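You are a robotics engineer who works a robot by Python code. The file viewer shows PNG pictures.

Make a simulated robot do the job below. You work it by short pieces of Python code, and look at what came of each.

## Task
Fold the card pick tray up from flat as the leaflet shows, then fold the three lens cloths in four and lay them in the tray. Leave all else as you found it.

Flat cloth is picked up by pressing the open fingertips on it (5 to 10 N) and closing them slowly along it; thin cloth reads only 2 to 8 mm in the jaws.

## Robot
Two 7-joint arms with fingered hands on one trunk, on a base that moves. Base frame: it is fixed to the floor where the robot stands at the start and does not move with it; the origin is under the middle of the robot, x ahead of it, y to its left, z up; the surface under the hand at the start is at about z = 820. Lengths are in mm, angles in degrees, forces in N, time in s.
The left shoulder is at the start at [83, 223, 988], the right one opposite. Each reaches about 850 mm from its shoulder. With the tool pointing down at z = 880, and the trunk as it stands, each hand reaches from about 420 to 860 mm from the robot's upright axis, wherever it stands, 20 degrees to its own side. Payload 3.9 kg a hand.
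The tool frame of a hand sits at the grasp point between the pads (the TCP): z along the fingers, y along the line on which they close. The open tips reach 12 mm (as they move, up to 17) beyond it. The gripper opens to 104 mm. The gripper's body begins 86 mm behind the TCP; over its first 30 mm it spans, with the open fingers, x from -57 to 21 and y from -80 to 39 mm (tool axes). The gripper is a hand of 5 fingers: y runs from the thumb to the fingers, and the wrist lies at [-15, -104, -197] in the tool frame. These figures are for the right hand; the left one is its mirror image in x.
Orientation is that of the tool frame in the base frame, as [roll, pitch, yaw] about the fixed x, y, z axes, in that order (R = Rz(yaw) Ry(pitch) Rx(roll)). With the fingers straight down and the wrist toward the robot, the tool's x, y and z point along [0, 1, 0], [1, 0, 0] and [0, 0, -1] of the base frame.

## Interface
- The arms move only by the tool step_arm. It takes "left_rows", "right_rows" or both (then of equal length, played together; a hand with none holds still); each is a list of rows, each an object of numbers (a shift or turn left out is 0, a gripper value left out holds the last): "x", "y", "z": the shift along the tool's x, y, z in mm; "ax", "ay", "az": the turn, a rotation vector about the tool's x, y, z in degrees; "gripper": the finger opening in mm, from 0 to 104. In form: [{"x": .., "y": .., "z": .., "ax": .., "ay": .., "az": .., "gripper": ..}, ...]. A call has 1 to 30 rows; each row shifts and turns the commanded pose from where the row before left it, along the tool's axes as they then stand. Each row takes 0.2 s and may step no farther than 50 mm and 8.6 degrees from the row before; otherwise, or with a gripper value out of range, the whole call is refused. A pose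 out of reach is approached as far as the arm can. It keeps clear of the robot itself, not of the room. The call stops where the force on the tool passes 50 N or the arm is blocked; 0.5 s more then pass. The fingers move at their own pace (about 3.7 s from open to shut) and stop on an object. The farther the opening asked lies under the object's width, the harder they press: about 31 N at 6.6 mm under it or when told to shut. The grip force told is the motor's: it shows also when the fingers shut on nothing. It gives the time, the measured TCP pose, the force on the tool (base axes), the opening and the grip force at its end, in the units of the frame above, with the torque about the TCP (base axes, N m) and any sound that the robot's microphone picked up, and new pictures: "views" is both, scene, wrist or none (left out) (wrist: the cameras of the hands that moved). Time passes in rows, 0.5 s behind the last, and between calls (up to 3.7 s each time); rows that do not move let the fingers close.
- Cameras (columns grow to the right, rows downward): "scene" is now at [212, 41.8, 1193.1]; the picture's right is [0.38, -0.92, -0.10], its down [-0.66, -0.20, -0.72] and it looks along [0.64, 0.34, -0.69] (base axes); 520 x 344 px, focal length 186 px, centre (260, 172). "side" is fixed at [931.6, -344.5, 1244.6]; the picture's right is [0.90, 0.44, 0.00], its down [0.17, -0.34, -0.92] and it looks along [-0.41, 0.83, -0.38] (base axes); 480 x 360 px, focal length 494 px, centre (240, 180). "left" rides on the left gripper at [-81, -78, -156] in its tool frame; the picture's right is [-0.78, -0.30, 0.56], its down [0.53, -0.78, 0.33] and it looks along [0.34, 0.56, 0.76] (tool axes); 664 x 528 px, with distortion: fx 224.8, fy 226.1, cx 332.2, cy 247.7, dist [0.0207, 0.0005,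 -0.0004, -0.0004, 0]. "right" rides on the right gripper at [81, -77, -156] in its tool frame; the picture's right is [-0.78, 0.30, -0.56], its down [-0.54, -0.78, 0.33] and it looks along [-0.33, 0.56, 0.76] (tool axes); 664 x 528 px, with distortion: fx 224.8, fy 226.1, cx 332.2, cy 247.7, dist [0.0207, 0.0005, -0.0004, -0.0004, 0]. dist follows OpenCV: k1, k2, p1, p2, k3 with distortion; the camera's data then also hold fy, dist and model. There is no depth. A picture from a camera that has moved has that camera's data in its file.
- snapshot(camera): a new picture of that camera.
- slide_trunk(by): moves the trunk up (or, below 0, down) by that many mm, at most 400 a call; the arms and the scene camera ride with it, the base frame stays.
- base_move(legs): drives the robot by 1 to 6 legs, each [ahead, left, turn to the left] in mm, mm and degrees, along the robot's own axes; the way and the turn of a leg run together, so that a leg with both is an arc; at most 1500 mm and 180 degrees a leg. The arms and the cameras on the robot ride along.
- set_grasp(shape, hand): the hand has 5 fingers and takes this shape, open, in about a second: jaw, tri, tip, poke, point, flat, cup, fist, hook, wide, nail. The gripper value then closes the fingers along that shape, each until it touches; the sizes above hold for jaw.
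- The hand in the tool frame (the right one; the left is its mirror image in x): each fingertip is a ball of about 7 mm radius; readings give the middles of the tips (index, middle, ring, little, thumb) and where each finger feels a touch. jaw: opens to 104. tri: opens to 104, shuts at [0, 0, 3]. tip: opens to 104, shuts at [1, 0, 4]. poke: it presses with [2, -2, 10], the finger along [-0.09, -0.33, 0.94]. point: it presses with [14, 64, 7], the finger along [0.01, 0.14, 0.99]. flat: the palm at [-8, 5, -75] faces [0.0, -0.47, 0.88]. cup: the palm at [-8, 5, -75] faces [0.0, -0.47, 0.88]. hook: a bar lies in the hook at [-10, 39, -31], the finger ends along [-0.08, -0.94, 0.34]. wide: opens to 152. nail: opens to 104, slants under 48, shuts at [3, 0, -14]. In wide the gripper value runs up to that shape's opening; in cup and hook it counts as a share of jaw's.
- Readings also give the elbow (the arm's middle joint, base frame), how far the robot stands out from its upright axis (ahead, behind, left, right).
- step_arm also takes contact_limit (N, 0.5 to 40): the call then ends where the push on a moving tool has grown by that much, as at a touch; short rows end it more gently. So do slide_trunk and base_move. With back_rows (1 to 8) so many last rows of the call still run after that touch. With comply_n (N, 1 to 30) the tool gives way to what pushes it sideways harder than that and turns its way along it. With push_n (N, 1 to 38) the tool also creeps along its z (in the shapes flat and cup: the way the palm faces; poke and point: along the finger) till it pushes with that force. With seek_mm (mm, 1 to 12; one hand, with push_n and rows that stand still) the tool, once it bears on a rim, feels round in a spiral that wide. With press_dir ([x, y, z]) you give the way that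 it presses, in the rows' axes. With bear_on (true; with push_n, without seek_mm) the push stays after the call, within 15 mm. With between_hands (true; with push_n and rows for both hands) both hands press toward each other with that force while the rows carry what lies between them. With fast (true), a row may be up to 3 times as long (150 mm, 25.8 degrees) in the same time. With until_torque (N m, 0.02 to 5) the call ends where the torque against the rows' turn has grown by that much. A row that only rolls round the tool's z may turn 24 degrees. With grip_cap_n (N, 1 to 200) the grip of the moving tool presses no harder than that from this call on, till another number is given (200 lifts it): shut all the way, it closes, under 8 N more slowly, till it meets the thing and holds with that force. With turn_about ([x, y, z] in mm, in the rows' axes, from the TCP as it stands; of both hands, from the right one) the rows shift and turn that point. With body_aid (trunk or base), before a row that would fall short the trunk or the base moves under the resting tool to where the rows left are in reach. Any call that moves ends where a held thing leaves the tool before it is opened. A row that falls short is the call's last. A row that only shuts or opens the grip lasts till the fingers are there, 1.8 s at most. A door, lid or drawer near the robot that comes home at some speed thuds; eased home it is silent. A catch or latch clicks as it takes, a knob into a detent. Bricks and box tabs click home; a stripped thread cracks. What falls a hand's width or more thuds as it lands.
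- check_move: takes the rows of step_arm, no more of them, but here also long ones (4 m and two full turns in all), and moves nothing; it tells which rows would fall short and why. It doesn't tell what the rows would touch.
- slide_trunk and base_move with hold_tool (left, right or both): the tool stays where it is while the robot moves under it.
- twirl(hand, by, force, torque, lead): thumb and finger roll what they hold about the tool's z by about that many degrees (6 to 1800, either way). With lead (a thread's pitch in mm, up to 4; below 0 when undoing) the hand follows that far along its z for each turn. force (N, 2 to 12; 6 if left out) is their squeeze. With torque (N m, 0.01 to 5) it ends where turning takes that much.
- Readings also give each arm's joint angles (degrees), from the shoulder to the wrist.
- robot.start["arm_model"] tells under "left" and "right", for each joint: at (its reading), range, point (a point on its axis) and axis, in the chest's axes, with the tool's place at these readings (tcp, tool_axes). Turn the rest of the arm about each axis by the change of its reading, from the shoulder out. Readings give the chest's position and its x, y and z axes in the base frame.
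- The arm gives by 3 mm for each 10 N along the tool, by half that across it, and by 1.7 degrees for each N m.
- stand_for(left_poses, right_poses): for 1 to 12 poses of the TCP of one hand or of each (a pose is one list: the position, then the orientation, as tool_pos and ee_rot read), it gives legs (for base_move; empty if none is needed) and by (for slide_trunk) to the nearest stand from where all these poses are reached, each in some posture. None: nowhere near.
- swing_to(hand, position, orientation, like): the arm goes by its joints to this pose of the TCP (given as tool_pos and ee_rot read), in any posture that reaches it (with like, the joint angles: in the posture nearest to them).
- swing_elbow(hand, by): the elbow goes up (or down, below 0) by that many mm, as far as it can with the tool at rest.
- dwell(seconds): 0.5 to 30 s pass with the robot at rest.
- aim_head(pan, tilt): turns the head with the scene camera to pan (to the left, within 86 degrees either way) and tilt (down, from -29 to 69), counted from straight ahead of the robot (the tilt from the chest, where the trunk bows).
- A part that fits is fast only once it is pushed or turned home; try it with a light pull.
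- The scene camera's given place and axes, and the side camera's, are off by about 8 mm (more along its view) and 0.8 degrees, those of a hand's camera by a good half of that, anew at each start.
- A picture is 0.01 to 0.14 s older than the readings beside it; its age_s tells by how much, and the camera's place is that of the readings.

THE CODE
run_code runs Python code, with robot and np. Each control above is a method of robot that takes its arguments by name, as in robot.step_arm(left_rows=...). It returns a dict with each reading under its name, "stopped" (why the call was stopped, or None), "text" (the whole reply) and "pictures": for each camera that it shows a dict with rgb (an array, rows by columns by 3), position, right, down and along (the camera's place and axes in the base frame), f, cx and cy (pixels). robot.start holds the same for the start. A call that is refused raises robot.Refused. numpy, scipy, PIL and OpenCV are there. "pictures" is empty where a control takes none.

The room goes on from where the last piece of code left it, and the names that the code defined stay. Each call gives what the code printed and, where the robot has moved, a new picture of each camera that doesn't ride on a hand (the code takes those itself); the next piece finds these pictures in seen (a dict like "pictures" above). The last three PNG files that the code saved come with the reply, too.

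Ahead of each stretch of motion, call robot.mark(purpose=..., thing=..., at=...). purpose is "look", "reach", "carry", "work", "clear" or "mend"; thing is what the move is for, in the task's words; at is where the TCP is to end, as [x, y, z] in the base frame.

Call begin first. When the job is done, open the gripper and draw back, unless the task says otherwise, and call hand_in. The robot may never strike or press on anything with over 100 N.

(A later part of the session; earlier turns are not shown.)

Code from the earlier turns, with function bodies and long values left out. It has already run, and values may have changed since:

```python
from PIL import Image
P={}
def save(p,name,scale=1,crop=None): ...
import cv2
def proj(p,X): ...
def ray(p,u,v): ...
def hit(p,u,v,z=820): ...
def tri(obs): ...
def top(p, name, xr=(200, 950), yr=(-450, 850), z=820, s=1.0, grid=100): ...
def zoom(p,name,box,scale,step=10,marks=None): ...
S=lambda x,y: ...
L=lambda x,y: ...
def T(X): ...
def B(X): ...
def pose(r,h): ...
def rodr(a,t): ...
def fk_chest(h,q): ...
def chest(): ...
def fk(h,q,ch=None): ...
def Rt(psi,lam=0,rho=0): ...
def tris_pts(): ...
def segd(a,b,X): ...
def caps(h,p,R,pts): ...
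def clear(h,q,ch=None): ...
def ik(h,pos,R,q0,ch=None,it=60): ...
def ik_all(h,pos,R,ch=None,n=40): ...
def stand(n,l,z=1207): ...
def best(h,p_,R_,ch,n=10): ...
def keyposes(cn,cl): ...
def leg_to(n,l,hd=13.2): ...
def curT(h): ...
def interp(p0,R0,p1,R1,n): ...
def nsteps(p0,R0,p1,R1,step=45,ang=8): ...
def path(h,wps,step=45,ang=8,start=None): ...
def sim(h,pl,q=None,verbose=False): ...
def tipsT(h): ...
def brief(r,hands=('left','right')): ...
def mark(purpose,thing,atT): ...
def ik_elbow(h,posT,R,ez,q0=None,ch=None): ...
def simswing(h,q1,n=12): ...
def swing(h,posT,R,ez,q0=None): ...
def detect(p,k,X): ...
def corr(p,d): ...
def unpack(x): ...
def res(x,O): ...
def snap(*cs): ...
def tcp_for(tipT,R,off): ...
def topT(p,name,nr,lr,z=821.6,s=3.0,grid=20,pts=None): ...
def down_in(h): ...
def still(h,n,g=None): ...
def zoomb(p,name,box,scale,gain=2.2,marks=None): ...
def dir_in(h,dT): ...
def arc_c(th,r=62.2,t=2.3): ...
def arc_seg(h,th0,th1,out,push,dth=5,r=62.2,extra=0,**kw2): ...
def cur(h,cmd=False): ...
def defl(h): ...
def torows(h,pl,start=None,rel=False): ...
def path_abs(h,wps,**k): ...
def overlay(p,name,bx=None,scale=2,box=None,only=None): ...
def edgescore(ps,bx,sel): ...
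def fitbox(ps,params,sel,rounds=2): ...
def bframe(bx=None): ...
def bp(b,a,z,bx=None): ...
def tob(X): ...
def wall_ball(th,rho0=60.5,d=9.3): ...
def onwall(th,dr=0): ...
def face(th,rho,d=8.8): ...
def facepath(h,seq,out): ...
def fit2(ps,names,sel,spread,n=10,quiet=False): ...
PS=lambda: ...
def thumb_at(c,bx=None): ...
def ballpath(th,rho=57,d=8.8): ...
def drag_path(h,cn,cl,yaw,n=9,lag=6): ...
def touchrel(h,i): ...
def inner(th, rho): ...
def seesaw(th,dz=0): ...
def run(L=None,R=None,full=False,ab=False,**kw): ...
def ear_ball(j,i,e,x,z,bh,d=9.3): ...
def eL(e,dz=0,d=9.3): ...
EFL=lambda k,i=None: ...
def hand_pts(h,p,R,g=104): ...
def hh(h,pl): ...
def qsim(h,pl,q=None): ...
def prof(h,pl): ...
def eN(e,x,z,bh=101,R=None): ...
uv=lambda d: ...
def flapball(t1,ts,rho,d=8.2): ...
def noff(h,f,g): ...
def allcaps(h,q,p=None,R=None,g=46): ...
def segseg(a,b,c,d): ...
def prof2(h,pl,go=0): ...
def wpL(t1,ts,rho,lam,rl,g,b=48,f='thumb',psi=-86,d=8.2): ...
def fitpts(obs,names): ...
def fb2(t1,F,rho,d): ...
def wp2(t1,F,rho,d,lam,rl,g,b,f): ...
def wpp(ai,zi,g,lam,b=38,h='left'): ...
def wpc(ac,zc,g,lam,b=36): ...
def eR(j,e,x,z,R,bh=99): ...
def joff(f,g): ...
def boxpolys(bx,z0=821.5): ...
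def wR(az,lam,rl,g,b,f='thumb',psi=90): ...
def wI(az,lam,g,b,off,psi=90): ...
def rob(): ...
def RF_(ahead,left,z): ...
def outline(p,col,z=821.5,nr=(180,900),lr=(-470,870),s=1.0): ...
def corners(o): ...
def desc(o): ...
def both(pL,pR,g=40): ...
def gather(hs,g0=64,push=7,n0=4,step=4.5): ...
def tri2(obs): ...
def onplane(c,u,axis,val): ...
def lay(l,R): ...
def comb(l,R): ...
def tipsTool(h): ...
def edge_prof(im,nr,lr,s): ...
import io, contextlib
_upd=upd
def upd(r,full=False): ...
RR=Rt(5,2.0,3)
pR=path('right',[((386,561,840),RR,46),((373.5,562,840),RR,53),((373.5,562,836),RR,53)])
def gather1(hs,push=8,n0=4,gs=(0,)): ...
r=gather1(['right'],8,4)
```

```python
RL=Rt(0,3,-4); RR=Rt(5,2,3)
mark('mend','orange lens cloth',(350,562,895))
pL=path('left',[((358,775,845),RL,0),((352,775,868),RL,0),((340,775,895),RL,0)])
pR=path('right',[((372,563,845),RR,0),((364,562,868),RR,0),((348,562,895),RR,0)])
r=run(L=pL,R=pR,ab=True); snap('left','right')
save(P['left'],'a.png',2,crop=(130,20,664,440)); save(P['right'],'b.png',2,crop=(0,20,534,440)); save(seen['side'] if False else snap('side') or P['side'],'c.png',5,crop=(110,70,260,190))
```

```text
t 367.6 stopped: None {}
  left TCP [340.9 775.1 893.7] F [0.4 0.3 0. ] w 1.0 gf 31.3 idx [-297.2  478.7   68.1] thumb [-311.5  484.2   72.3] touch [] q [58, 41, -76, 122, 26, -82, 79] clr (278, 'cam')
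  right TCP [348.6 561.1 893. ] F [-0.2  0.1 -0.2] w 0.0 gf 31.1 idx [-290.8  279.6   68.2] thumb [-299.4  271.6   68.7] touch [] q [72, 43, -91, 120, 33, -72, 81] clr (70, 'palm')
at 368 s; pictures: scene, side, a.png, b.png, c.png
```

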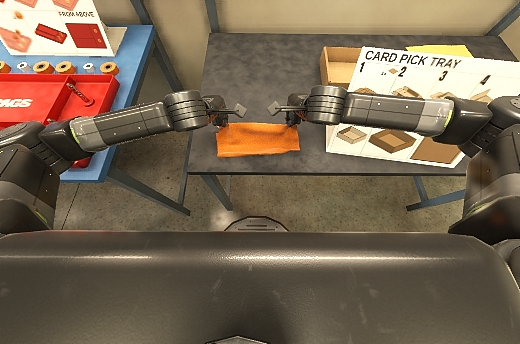

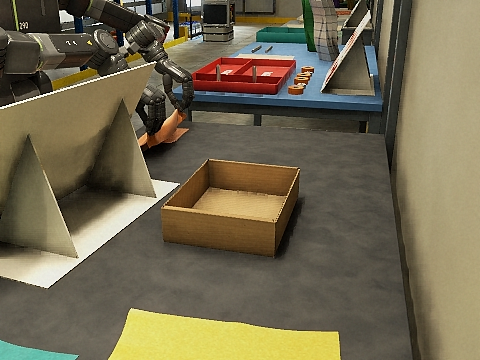

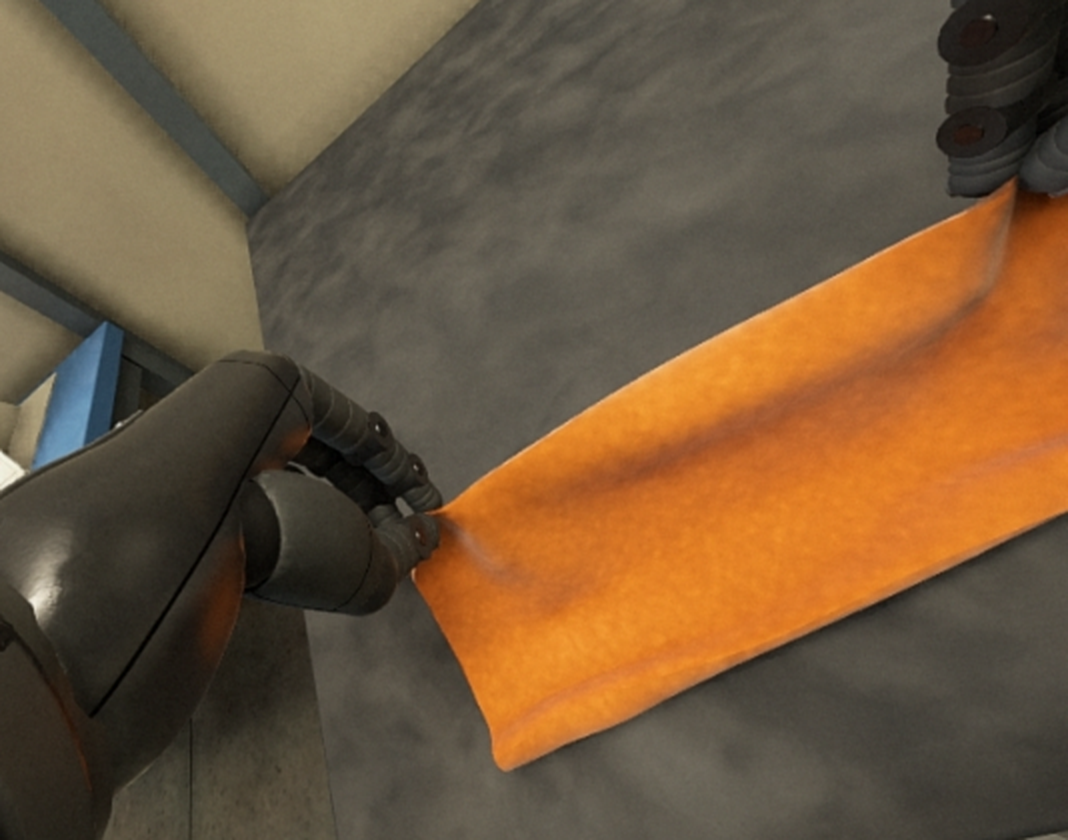

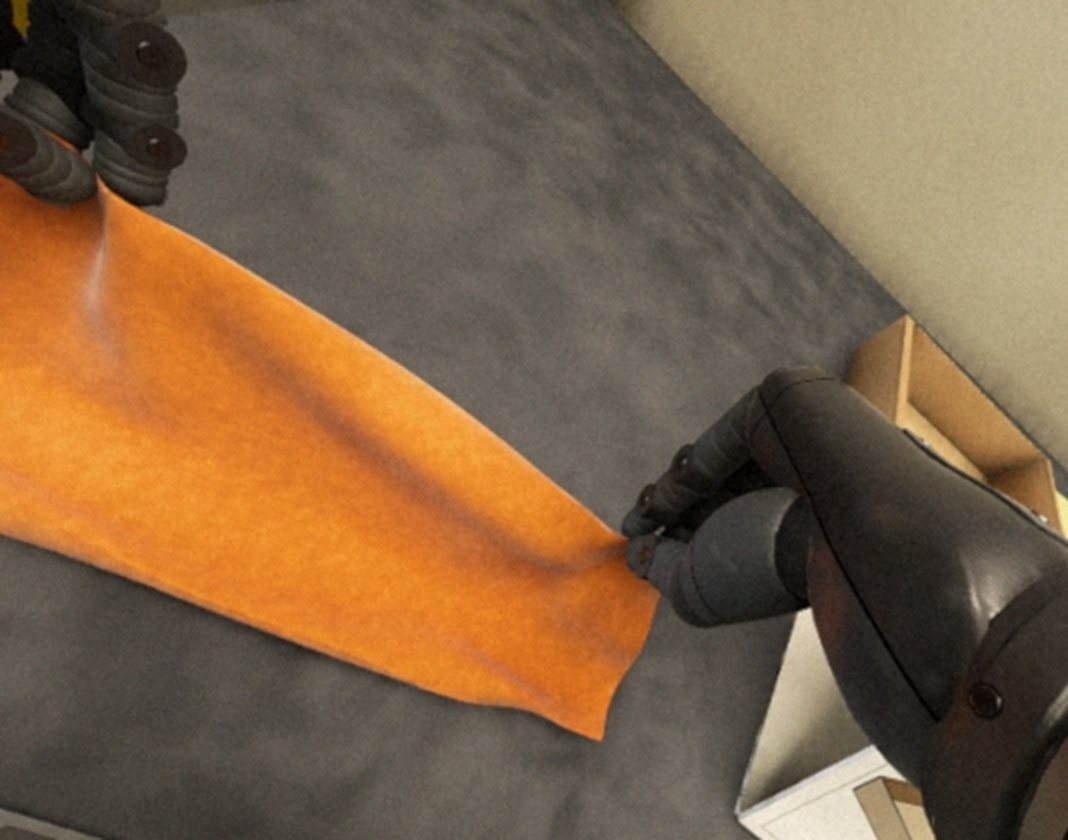

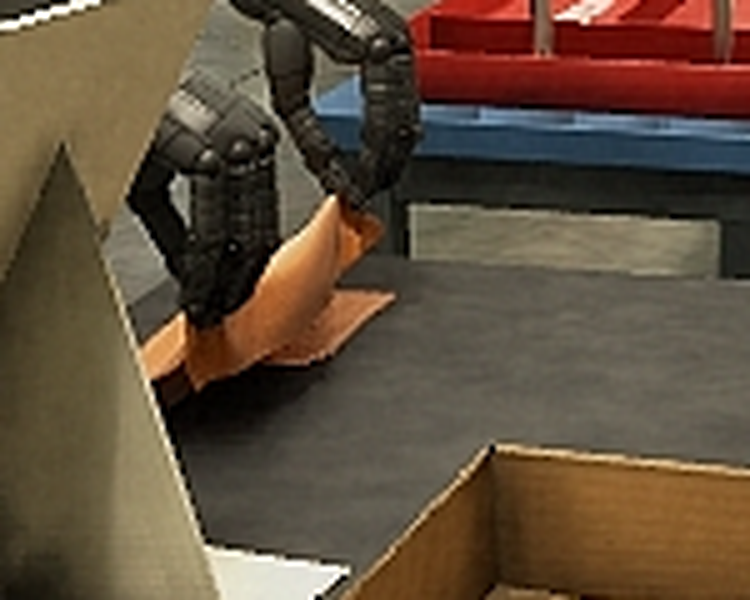

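```python
p=P['side']; crop=(120,95,220,175); sc=12
im=np.array(Image.fromarray(p['rgb']).crop(crop).resize((100*sc,80*sc),Image.LANCZOS)).astype(float)
im=np.clip(255*(im/255)**0.65,0,255).astype(np.uint8)
for q in [(338,821,822),(350,740,822),(355,660,822),(370,600,822),(385,535,822),(287,513,822),tuple(curT('right')),tuple(curT('left'))]:
    uv=proj(p,B(q)[None])[0]; c=(int((uv[0]+.5-crop[0])*sc),int((uv[1]+.5-crop[1])*sc)); cv2.circle(im,c,6,(0,255,0),2); cv2.putText(im,str([int(v) for v in q]),(c[0]+8,c[1]),0,0.5,(0,255,255),1)
Image.fromarray(im).save('a.png')
for u,v in[(395,293),(320,362),(260,362)]: print(T(hit(p,110+u/5-.5,70+v/5-.5,822)))
```

```text
[355.3 808.2 822. ]
[357.3 673.2 822. ]
[325.4 665.6 822. ]
at 368 s; pictures: a.png
```

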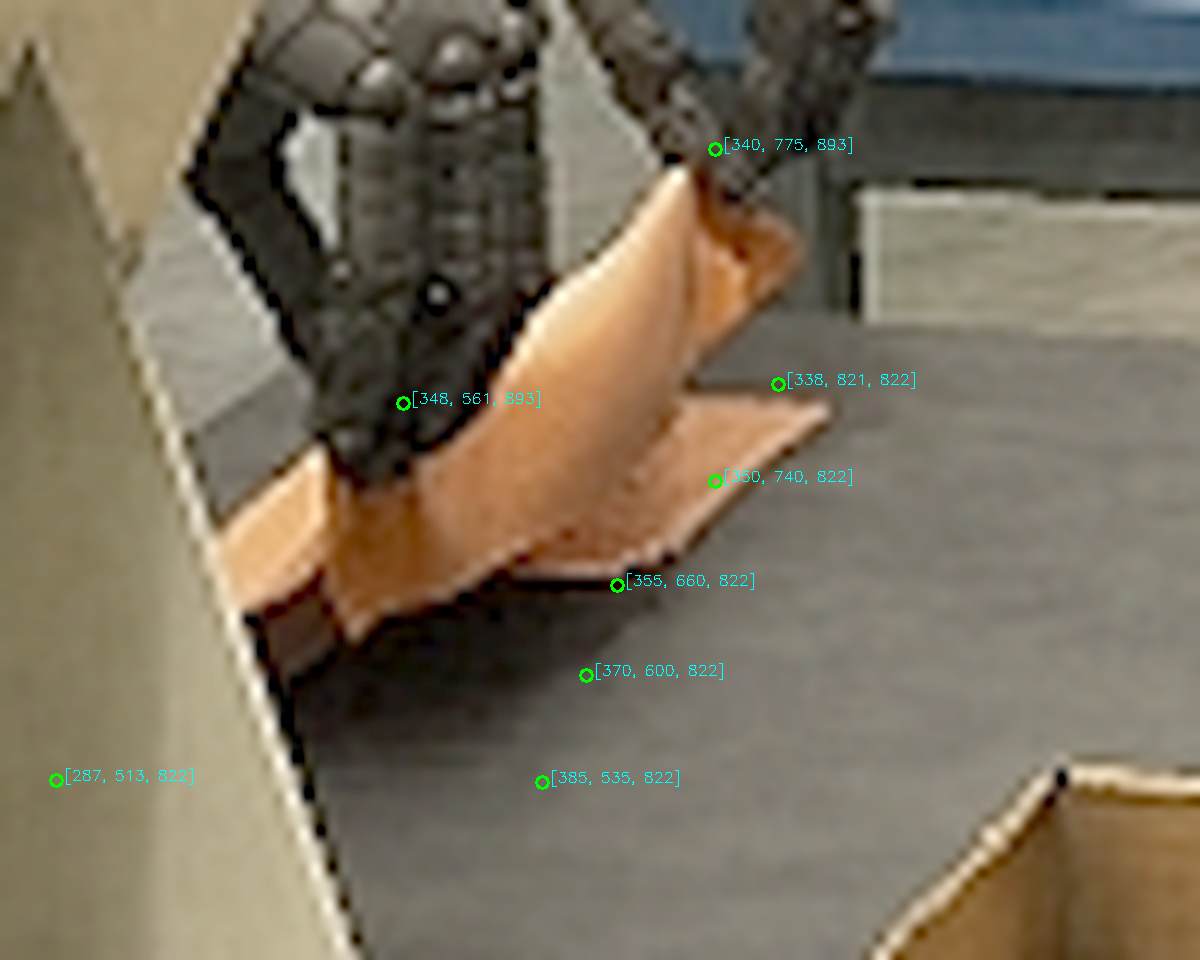

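```python
RR=Rt(5,0,2)
mark('mend','orange lens cloth',(373,562,843))
pL=path('left',[((352,775,868),RL,0),((358,775,846),RL,0),((360,775,837),RL,0)])
pR=path('right',[((364,562,868),RR,0),((372,562,846),RR,0),((373,562,836),RR,0),((373,562,836),RR,20),((373,562,838),RR,38),((376,562,846),RR,38)])
r=run(L=pL,R=pR); snap('left','right'); print(tipsT('right'))
topT(P['right'],'a.png',(220,430),(500,840),z=822.5,s=4); save(P['right'],'b.png',3,crop=(44,120,384,400))
```

```text
t 370.2 stopped: None {}
  left TCP [359.7 775.4 837.6] F [ 0.6 -0.2  0.2] w 1.0 gf 31.2 idx [-278.4  479.7   12. ] thumb [-292.9  485.3   16.2] touch [] q [54, 39, -80, 114, 20, -74, 79] clr (258, 'cam')
  right TCP [376.3 561.9 845.7] F [-0.3 -0.2 -0.1] w 37.2 gf 0.1 idx [-239.7  283.9   20.2] thumb [-291.7  270.9   21.5] touch [] q [68, 39, -92, 109, 31, -67, 79] clr (64, 'wrist')
[[401.7 570.2 841.7]
 [402.9 553.3 841.7]
 [404.4 536.6 843.7]
 [407.6 522.6 856.4]
 [349.2 559.5 843. ]]
at 370 s; pictures: scene, side, a.png, b.png
```

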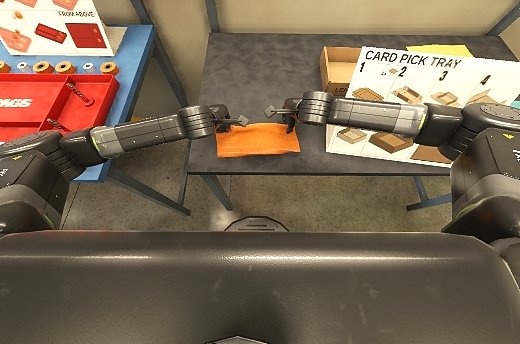

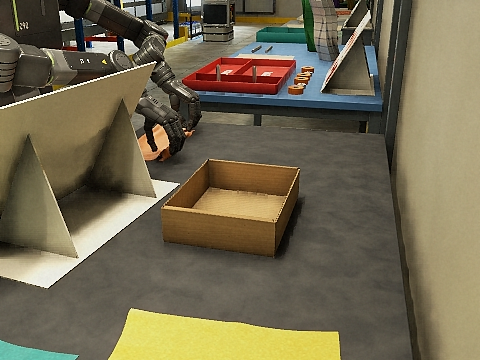

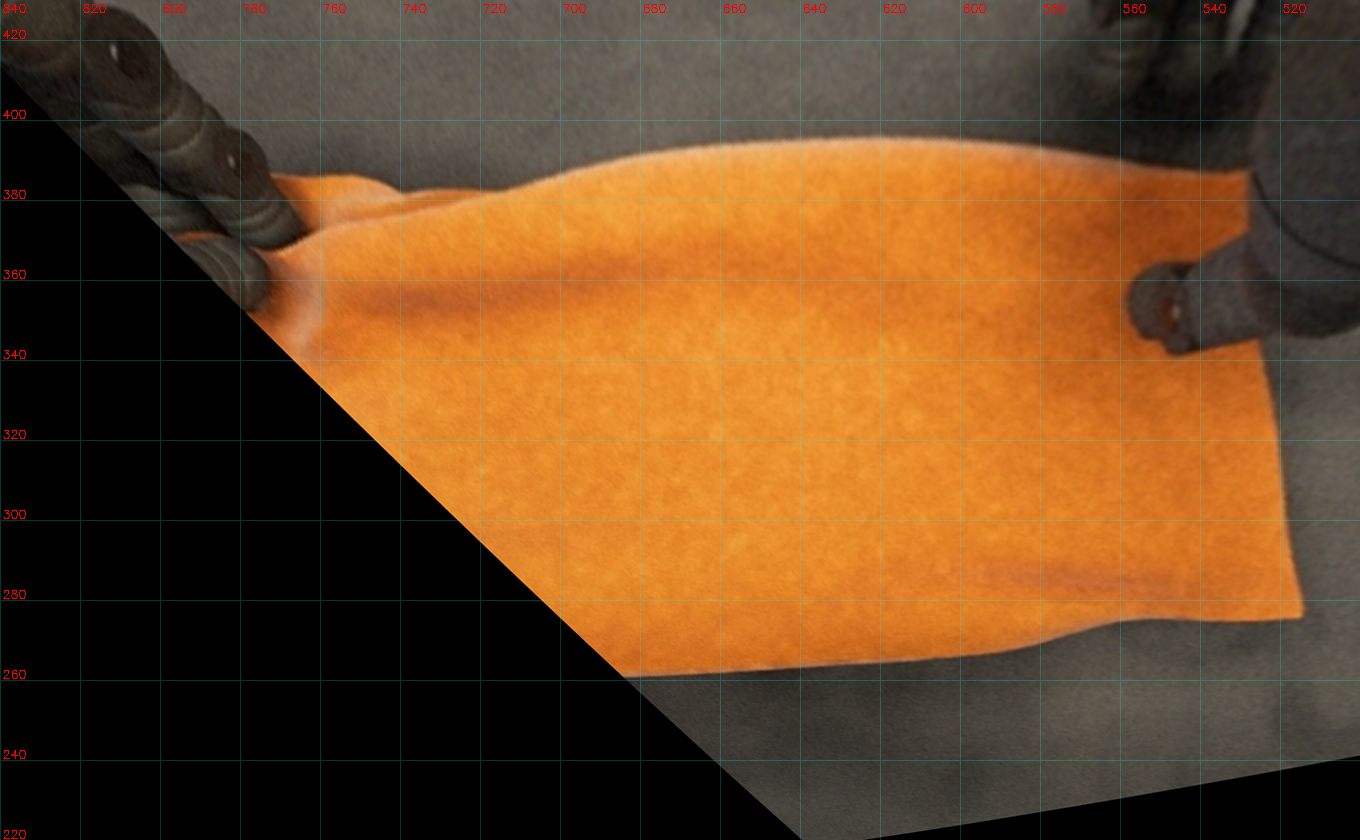

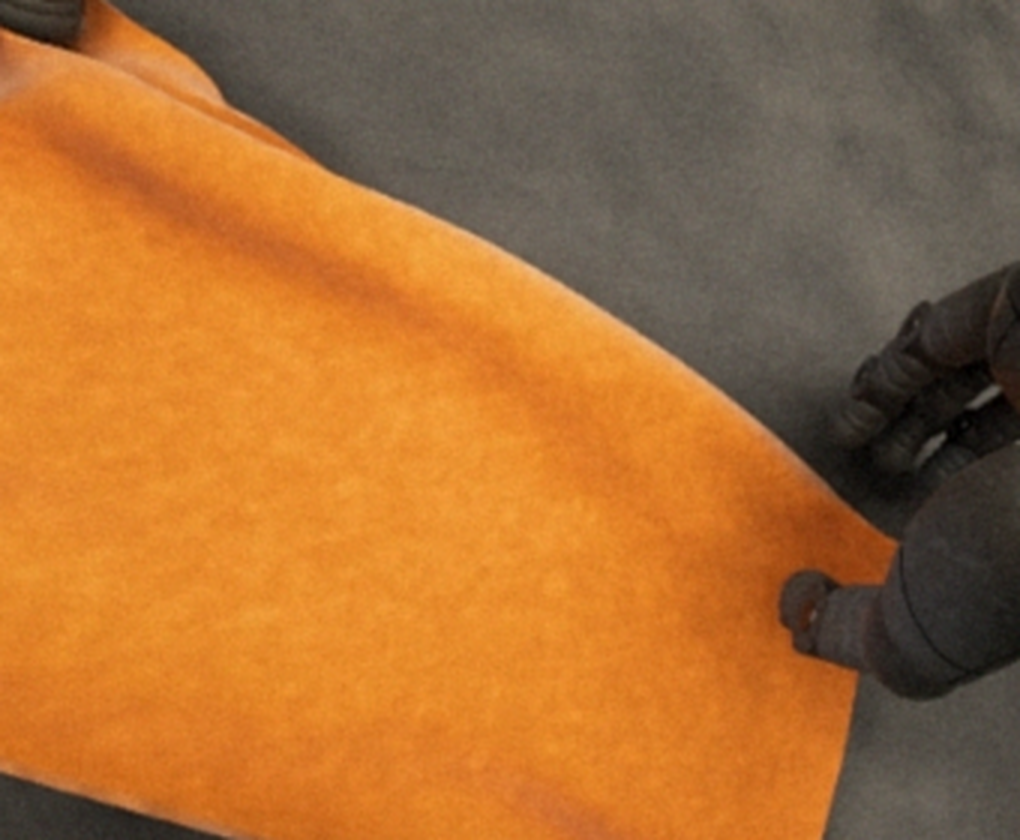

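```python
am=robot.start['arm_model']
print([ [round(v) for v in j['range']] for j in am['left']['joints']] if 'joints' in am['left'] else am['left'])
print([ [round(v) for v in j['range']] for j in am['right']['joints']] if 'joints' in am['right'] else '')
for lam in (20,40,55):
    pL=path('left',[((345,770,900),Rt(0,8,-4),0),((335,745,1030),Rt(-5,lam*0.6,-4),0),((340,730,1180),Rt(-10,lam,-4),0)])
    print(lam,len(pL)); q=prof('left',pL)
    print(robot.check_move(left_rows=torows('left',pL))['text'][:400])
```

```text
{'at': [63.13, 105.4, -0.11, 125.54, 108.97, -90.44, 33.97], 'range': [[-66.0, 170.0], [-23.0, 147.0], [-147.0, 147.0], [2.0, 144.0], [-164.0, 164.0], [-115.0, 115.0], [-172.0, 172.0]], 'point': [[38.6, 151.6, 0.7], [38.6, 221.1, 0.8], [15.3, 315.8, 12.8], [-30.2, 536.8, 58.5], [20.2, 498.2, 134.2], [124.3, 382.8, 268.9], [167.6, 382.9, 234.9]], 'axis': [[0.0005, -1.0, -0.0019], [0.4509, -0.0015, 0.8926], [0.2375, -0.9638, -0.1216], [0.8595, 0.2668, -0.4359], [-0.5063, 0.5609, -0.655], [-0.3455, -0.8279, -0.4419], [-0.7862, -0.0018, 0.618]], 'slides': [False, False, False, False, False, False, False], 'tcp': [275.8, 368.3, 104.9], 'tool_axes': [[0.0002, 1.0, 0.0032], [0.9667, -0.001, 0.2559], [0.2559, 0.003, -0.9667]]}

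20 9
266c 276c 287c 301c 312p 316p 321p 329p 341p [86, 33, -57, 129, 49, -99, 70]
every row is in reach
left fingertips at the last pose, as now bent (base frame): [[177.0, 781.0, 1179.0], [170.0, 799.0, 1179.0], [165.0, 817.0, 1179.0], [163.0, 831.0, 1190.0], [163.0, 786.0, 1179.0]]
40 9
266c 276c 290c 306c 316p 321p 328p 336p 347p [80, 37, -64, 141, 22, -94, 75]
every row is in reach
left fingertips at the last pose, as now bent (base frame): [[176.0, 781.0, 1184.0], [170.0, 799.0, 1181.0], [166.0, 817.0, 1180.0], [159.0, 831.0, 1189.0], [163.0, 787.0, 1179.0]]
55 10
266c 276c 288c 300c 312c 318p 325p 331p!6 337p!13 347p!15 [76, 40, -75, 143, -4, -89, 80]
left hand would fall short: row 9 (row 9: joint 4 at its end (1 is at the shoulder); short by 27.0 mm and 4.0 degrees; the last pose is in reach with the trunk moved by 50.0 mm; with body_aid the robot looks for a place from which the rows are in reach)
left fingertips at the last pose, as now bent (base frame): [[175.0, 781.0, 1186.0], [169.0, 799.0, 1182.0], [166.0, 817.0, 1180.0], [157.0, 831.0
at 370 s; pictures: scene, side
```

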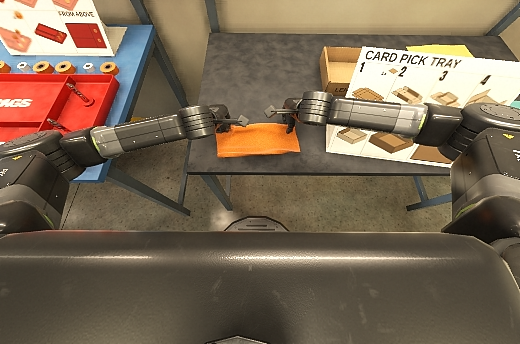

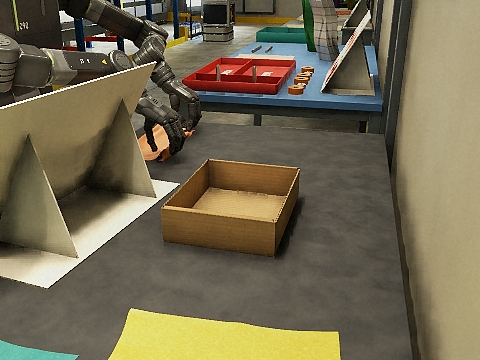

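```python
pL=path('left',[((352,777,890),Rt(0,6,-4),0),((345,775,970),Rt(-3,10,-4),0),((345,765,1060),Rt(-5,14,-4),0)])
pR=path('right',[((376,552,870),Rt(8,0,4),50),((370,545,890),Rt(10,0,6),60,3)])
prof('left',pL); prof('right',pR); both(pL,pR,50)
mark('mend','orange lens cloth',(345,765,1060))
r=run(L=pL,R=pR); snap('left','right','side','scene')
save(P['left'],'a.png',1.6); save(P['right'],'b.png',1.6); save(P['side'],'c.png',5,crop=(100,20,260,190))
```

```text
267c 276c 292c 309c 318c 328c 335p [74, 41, -67, 132, 38, -92, 75]
54w 52p 50p 47p [72, 47, -90, 114, 40, -61, 71]
hands (30, 'cam-cam')
t 372.2 stopped: None {}
  left TCP [ 344.6  765.2 1060.3] F [ 0.   0.6 -0.4] w 0.0 gf 31.0 idx [-293.1  468.   237. ] thumb [-306.5  474.2  239.2] touch [] q [74, 41, -67, 133, 38, -93, 75] clr (334, 'palm')
  right TCP [370.3 544.8 889.6] F [-0.1  0.  -0.2] w 59.8 gf 0.1 idx [-236.3  272.2   63.8] thumb [-306.4  249.3   65.4] touch [] q [73, 47, -91, 114, 40, -61, 71] clr (47, 'palm')
at 372 s; pictures: scene, side, a.png, b.png, c.png
```

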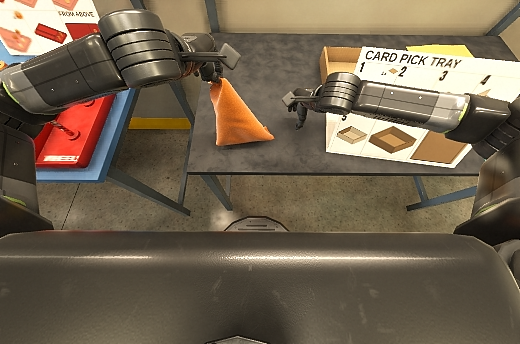

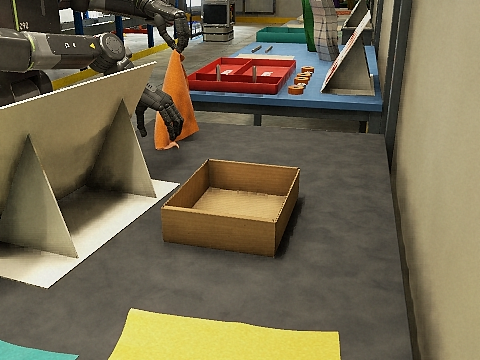

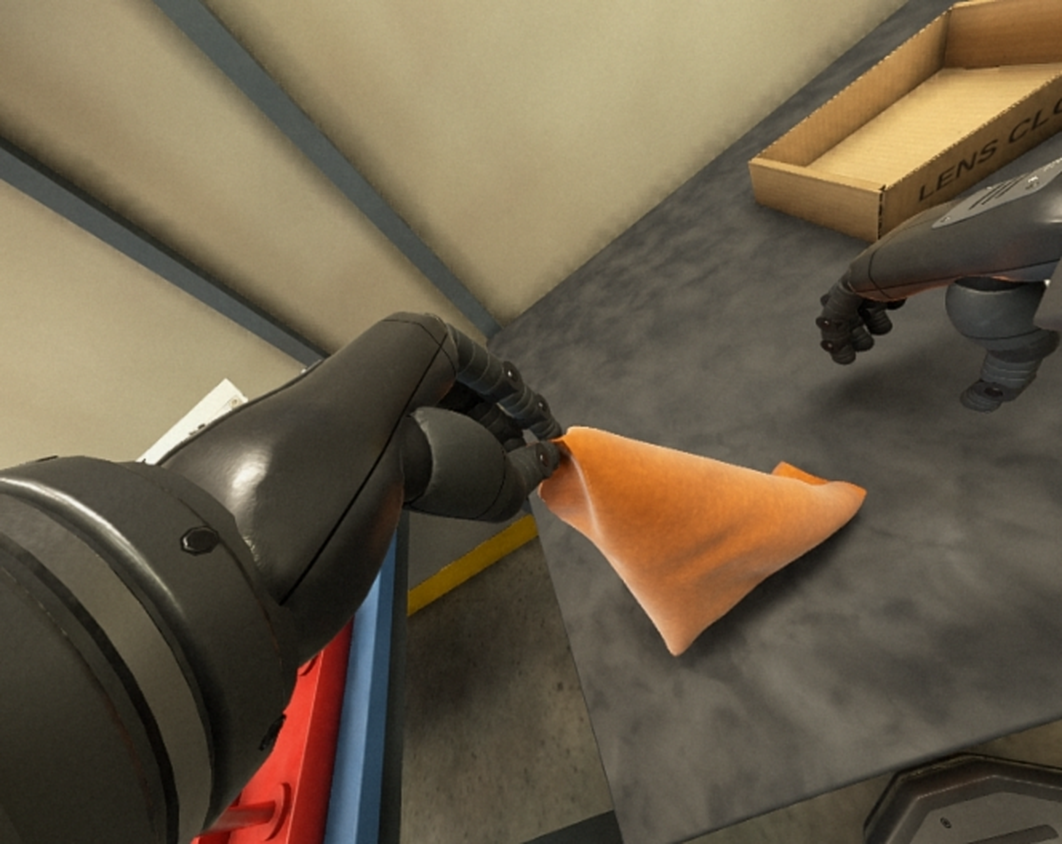

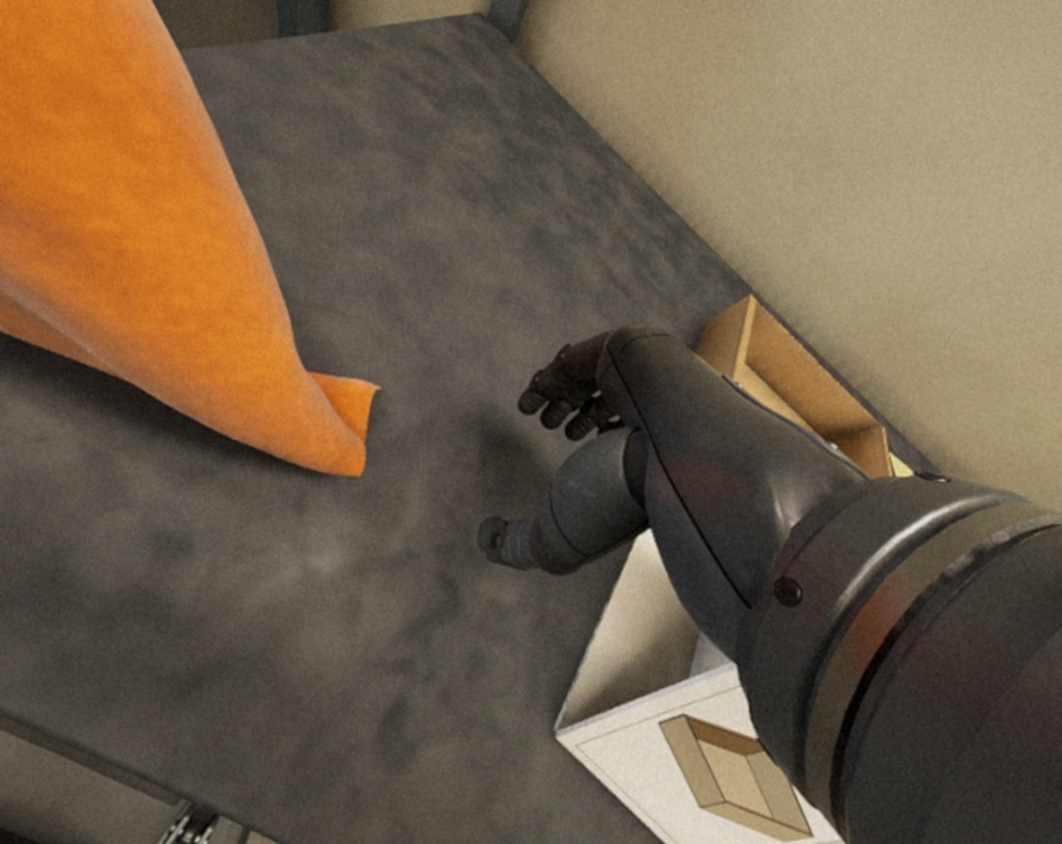

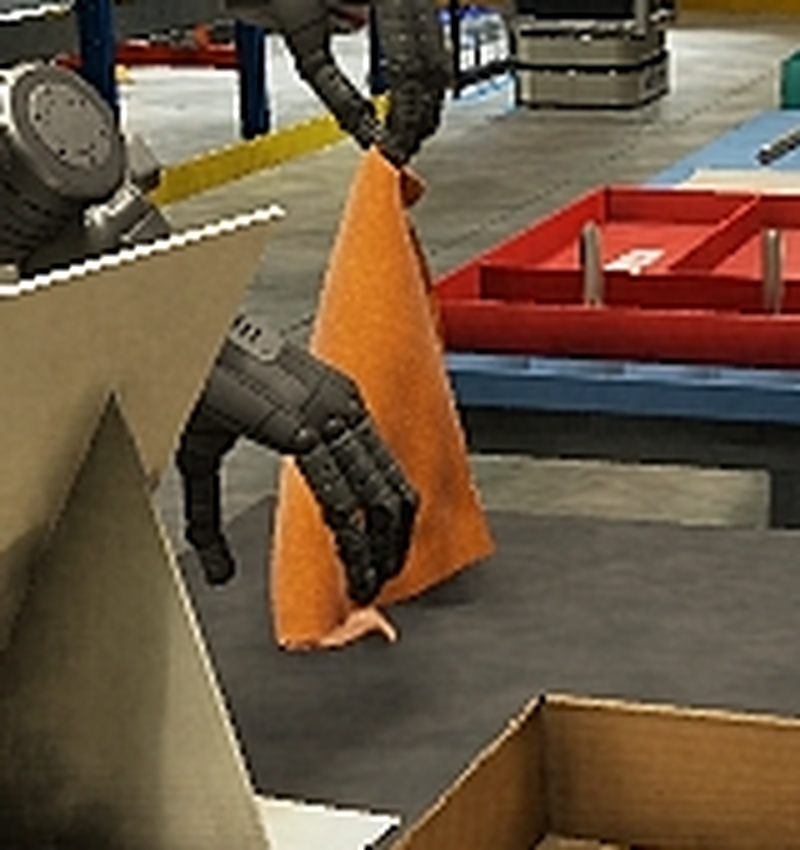

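```python
for psi,lam,rho in[(-5,18,20),(-20,18,20),(-30,20,10),(-30,10,25),(-45,15,0)]:
    pL=path('left',[((345,755,1190),Rt(psi,lam,rho),0)])
    print(psi,lam,rho,end=' '); q=prof('left',pL); print('  ',robot.check_move(left_rows=torows('left',pL))['text'][:200].split('\n')[0])
print(tri2([('left',(780/1.6,462/1.6)),('right',(380/1.6,387/1.6))]))
save(P['scene'],'a.png',7,crop=(170,50,320,170))
```

```text
-5 18 20 333c 329c 327c 326c [108, 25, -79, 122, 54, -113, 74]
   every row is in reach
-20 18 20 333p 334p 338p 344p [96, 31, -66, 127, 49, -107, 57]
   every row is in reach
-30 20 10 336p 340p 346p 356p [90, 41, -59, 129, 56, -88, 49]
   every row is in reach
-30 10 25 332p 330p 330p 332p 336p [98, 31, -66, 123, 56, -103, 44]
   every row is in reach
-45 15 0 337p 340p 344p 350p 358p [86, 46, -54, 118, 80, -74, 27]
   every row is in reach
(array([387.6, 634.2, 815.9]), [0.4, 0.4])
at 376 s; pictures: scene, side, a.png
```

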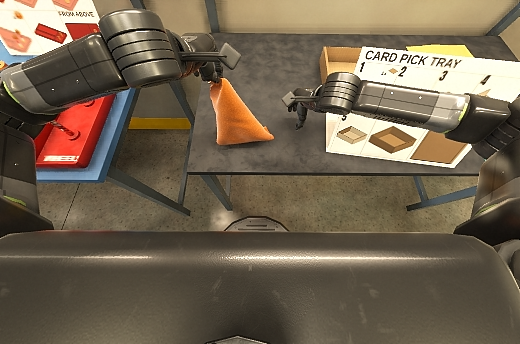

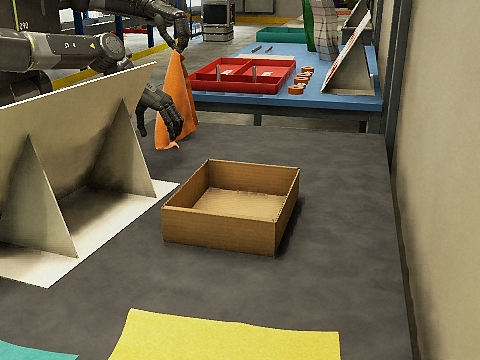

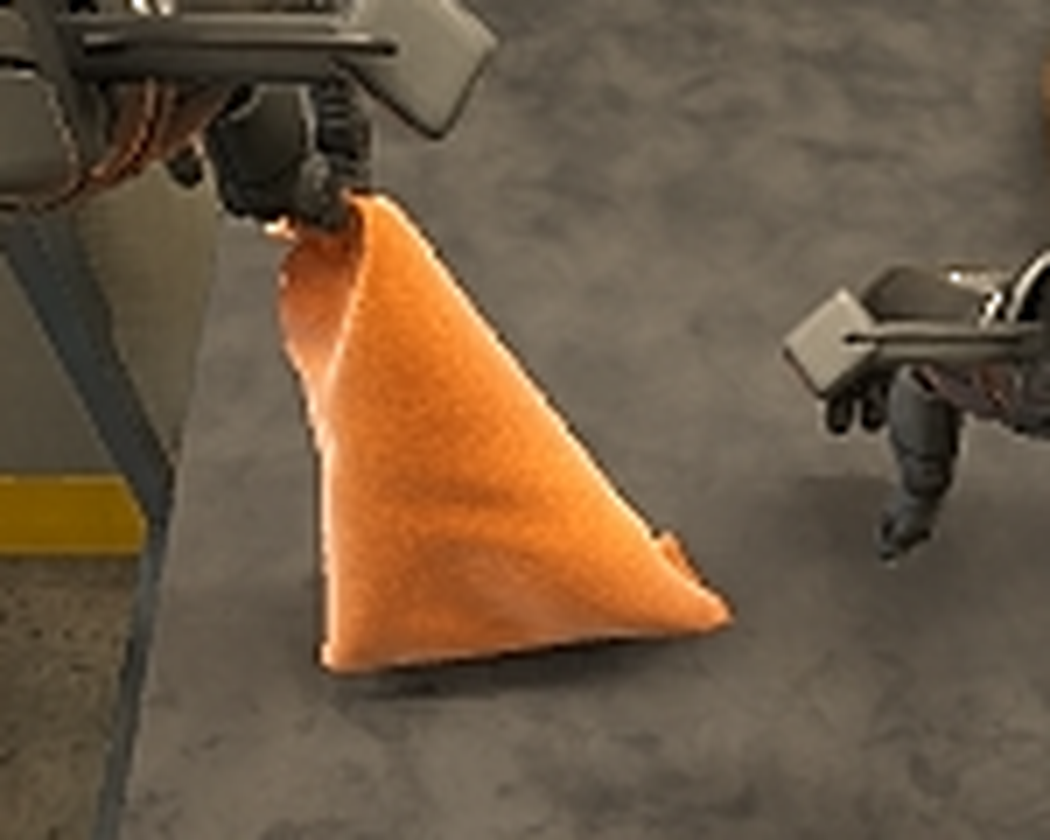

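```python
pL=path('left',[((345,755,1190),Rt(-30,15,18),0,5)])
mark('mend','orange lens cloth',(345,755,1190))
r=run(L=pL); snap('left','right','side','scene')
save(P['left'],'a.png',1.6); save(P['right'],'b.png',1.6); save(P['side'],'c.png',5,crop=(100,0,260,170))
```

```text
t 377.6 stopped: None {}
  left TCP [ 345.8  754.2 1190.1] F [ 0.1 -0.2 -0.5] w 0.0 gf 30.7 idx [-293.1  453.8  364.9] thumb [-304.5  463.9  367. ] touch [] q [94, 35, -62, 126, 56, -97, 47] clr (345, 'palm')
at 378 s; pictures: scene, side, a.png, b.png, c.png
```

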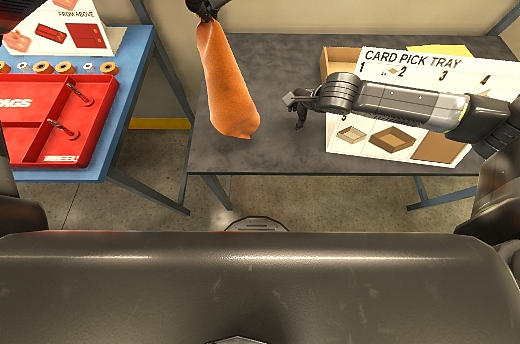

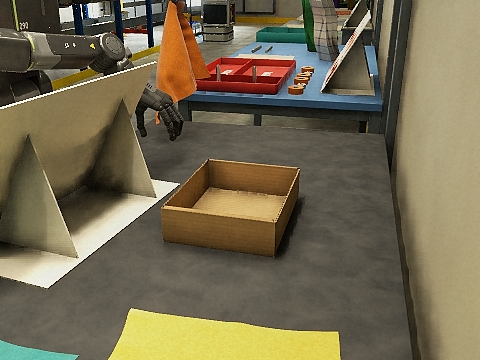

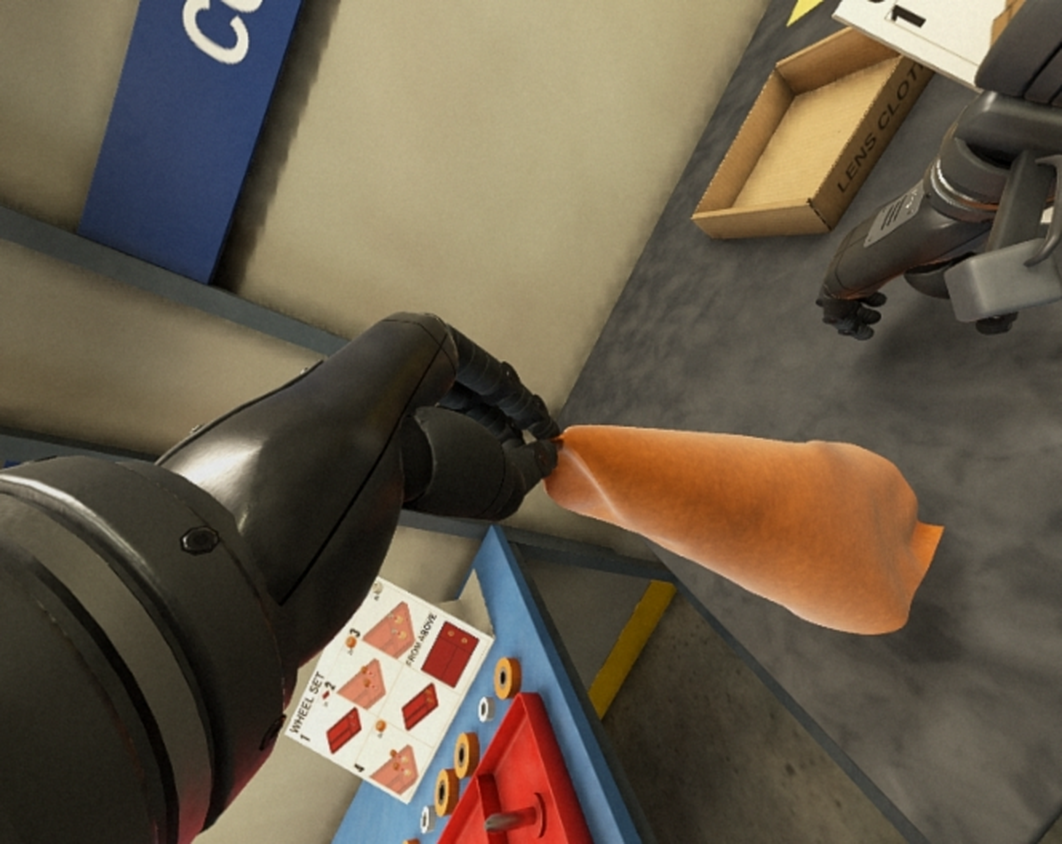

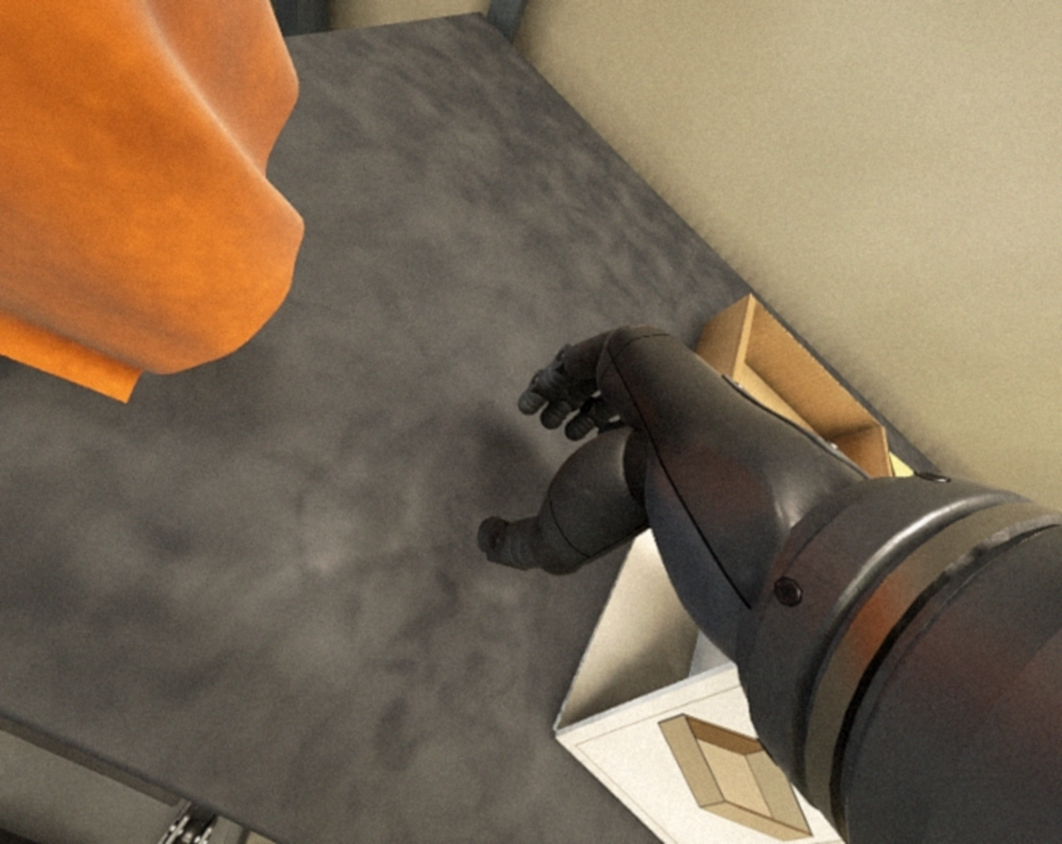

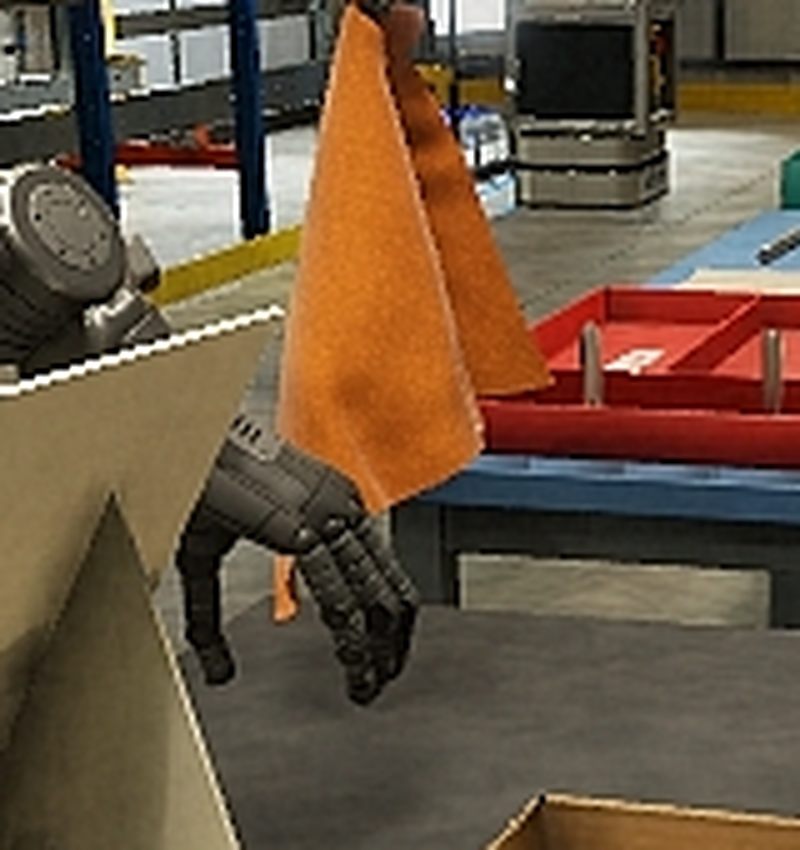

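```python
for psi,lam,rho in[(-95,20,0),(-95,10,10),(-105,15,0),(-95,25,-10),(-110,20,10)]:
    pL=path('left',[((325,775,1200),Rt(psi,lam,rho),0)])
    print(psi,lam,rho,end=' '); q=prof('left',pL); print('  ',robot.check_move(left_rows=torows('left',pL))['text'][:200].split('\n')[0], np.round(T(fk('left',q)[2][3]))) 
for psi,lam,rho in[(10,0,60),(10,0,75),(20,0,60),(10,10,45)]:
    pR=path('right',[((350,620,960),Rt(psi,lam,rho),60),((362,690,960),Rt(psi,lam,rho),60)])
    print(psi,lam,rho,end=' '); q=prof('right',pR); print('  ',robot.check_move(right_rows=torows('right',pR))['text'][:200].split('\n')[0], np.round(T(Rt(psi,lam,rho)[:,2]),2))
```

```text
-95 20 0 350p 354p 359p 362p 366p 369p 372p 374p 376p 378p [78, 41, -43, 94, 121, -85, -36]
   every row is in reach [ 174. 1096. 1165.]
-95 10 10 349p 352p 356p 359p 362p 365p 368p 370p 373p [84, 42, -47, 101, 112, -84, -34]
   every row is in reach [ 172. 1101. 1189.]
-105 15 0 349p 352p 356p 359p 361p 364p 366p 367p 369p 370p 370p [82, 36, -46, 87, 122, -94, -43]
   every row is in reach [ 194. 1071. 1180.]
-95 25 -10 350p 356p 360p 365p 368p 371p 373p 375p 376p 376p [76, 38, -41, 87, 127, -89, -36]
   every row is in reach [ 183. 1080. 1152.]
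-110 20 10 349p 353p 357p 361p 365p 368p 371p 374p 376p 378p 380p [79, 40, -43, 92, 124, -88, -52]
   every row is in reach [ 178. 1090. 1165.]
10 0 60 46p 45w 43w 41w 39w 39w 39w 56w 74w [57, 43, -77, 108, 55, -21, 80]
   every row is in reach [-0.2  0.9 -0.5]
10 0 75 43p 39w 34w 30w 26w 22w 20w 18w 16w 28w 41w [55, 43, -80, 102, 115, -4, 26]
   every row is in reach [-0.2  1.  -0.3]
20 0 60 46p 41w 37w 32w 28w 23w 18w 30w 45w [67, 42, -86, 100, 102, -18, 36]
   every row is in reach [-0.3  0.8 -0.5]
10 10 45 50p 54p 58w 61w 64w 67w 89w 111w [58, 41, -77, 114, 32, -34, 89]
   every row is in reach [-0.   0.7 -0.7]
at 382 s; pictures: scene, side
```

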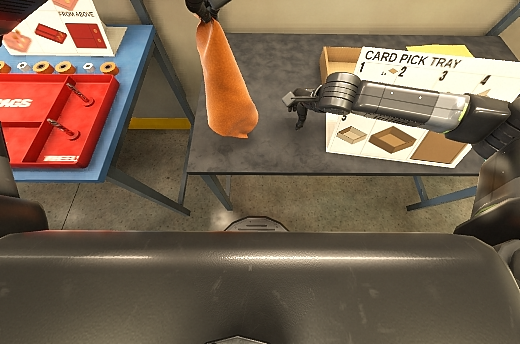

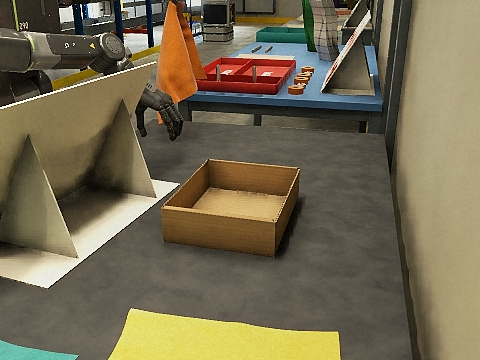

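```python
pL=path('left',[((325,778,1200),Rt(-100,18,10),0,10)])
pR=path('right',[((335,585,950),Rt(10,6,45),60,10)])
prof('right',pR); both(pL,pR,60)
mark('mend','orange lens cloth',(335,585,950))
r=run(L=pL,R=pR); robot.dwell(seconds=1.0); snap('left','right','side','scene')
save(P['left'],'a.png',1.6); save(P['right'],'b.png',1.6); save(P['side'],'c.png',5,crop=(100,0,260,170))
```

```text
45p 44p 44p 44p 44p 45p 46p 47p 49p 50p [62, 61, -83, 119, 49, -23, 77]
hands (177, 'idx-cam')
t 384.4 stopped: None {}
  left TCP [ 325.1  778.5 1200.2] F [ 0.4  0.9 -0.6] w 0.0 gf 31.6 idx [-332.3  474.9  377.6] thumb [-328.4  488.4  378.7] touch [] q [79, 44, -43, 99, 118, -82, -42] clr (384, 'palm')
  right TCP [334.3 585.8 951. ] F [-0.  -0.5 -0.4] w 59.8 gf 0.1 idx [-274.5  312.5  134.9] thumb [-344.   290.6  123.3] touch [] q [61, 61, -81, 120, 49, -23, 76] clr (51, 'palm')
at 386 s; pictures: scene, side, a.png, b.png, c.png
```

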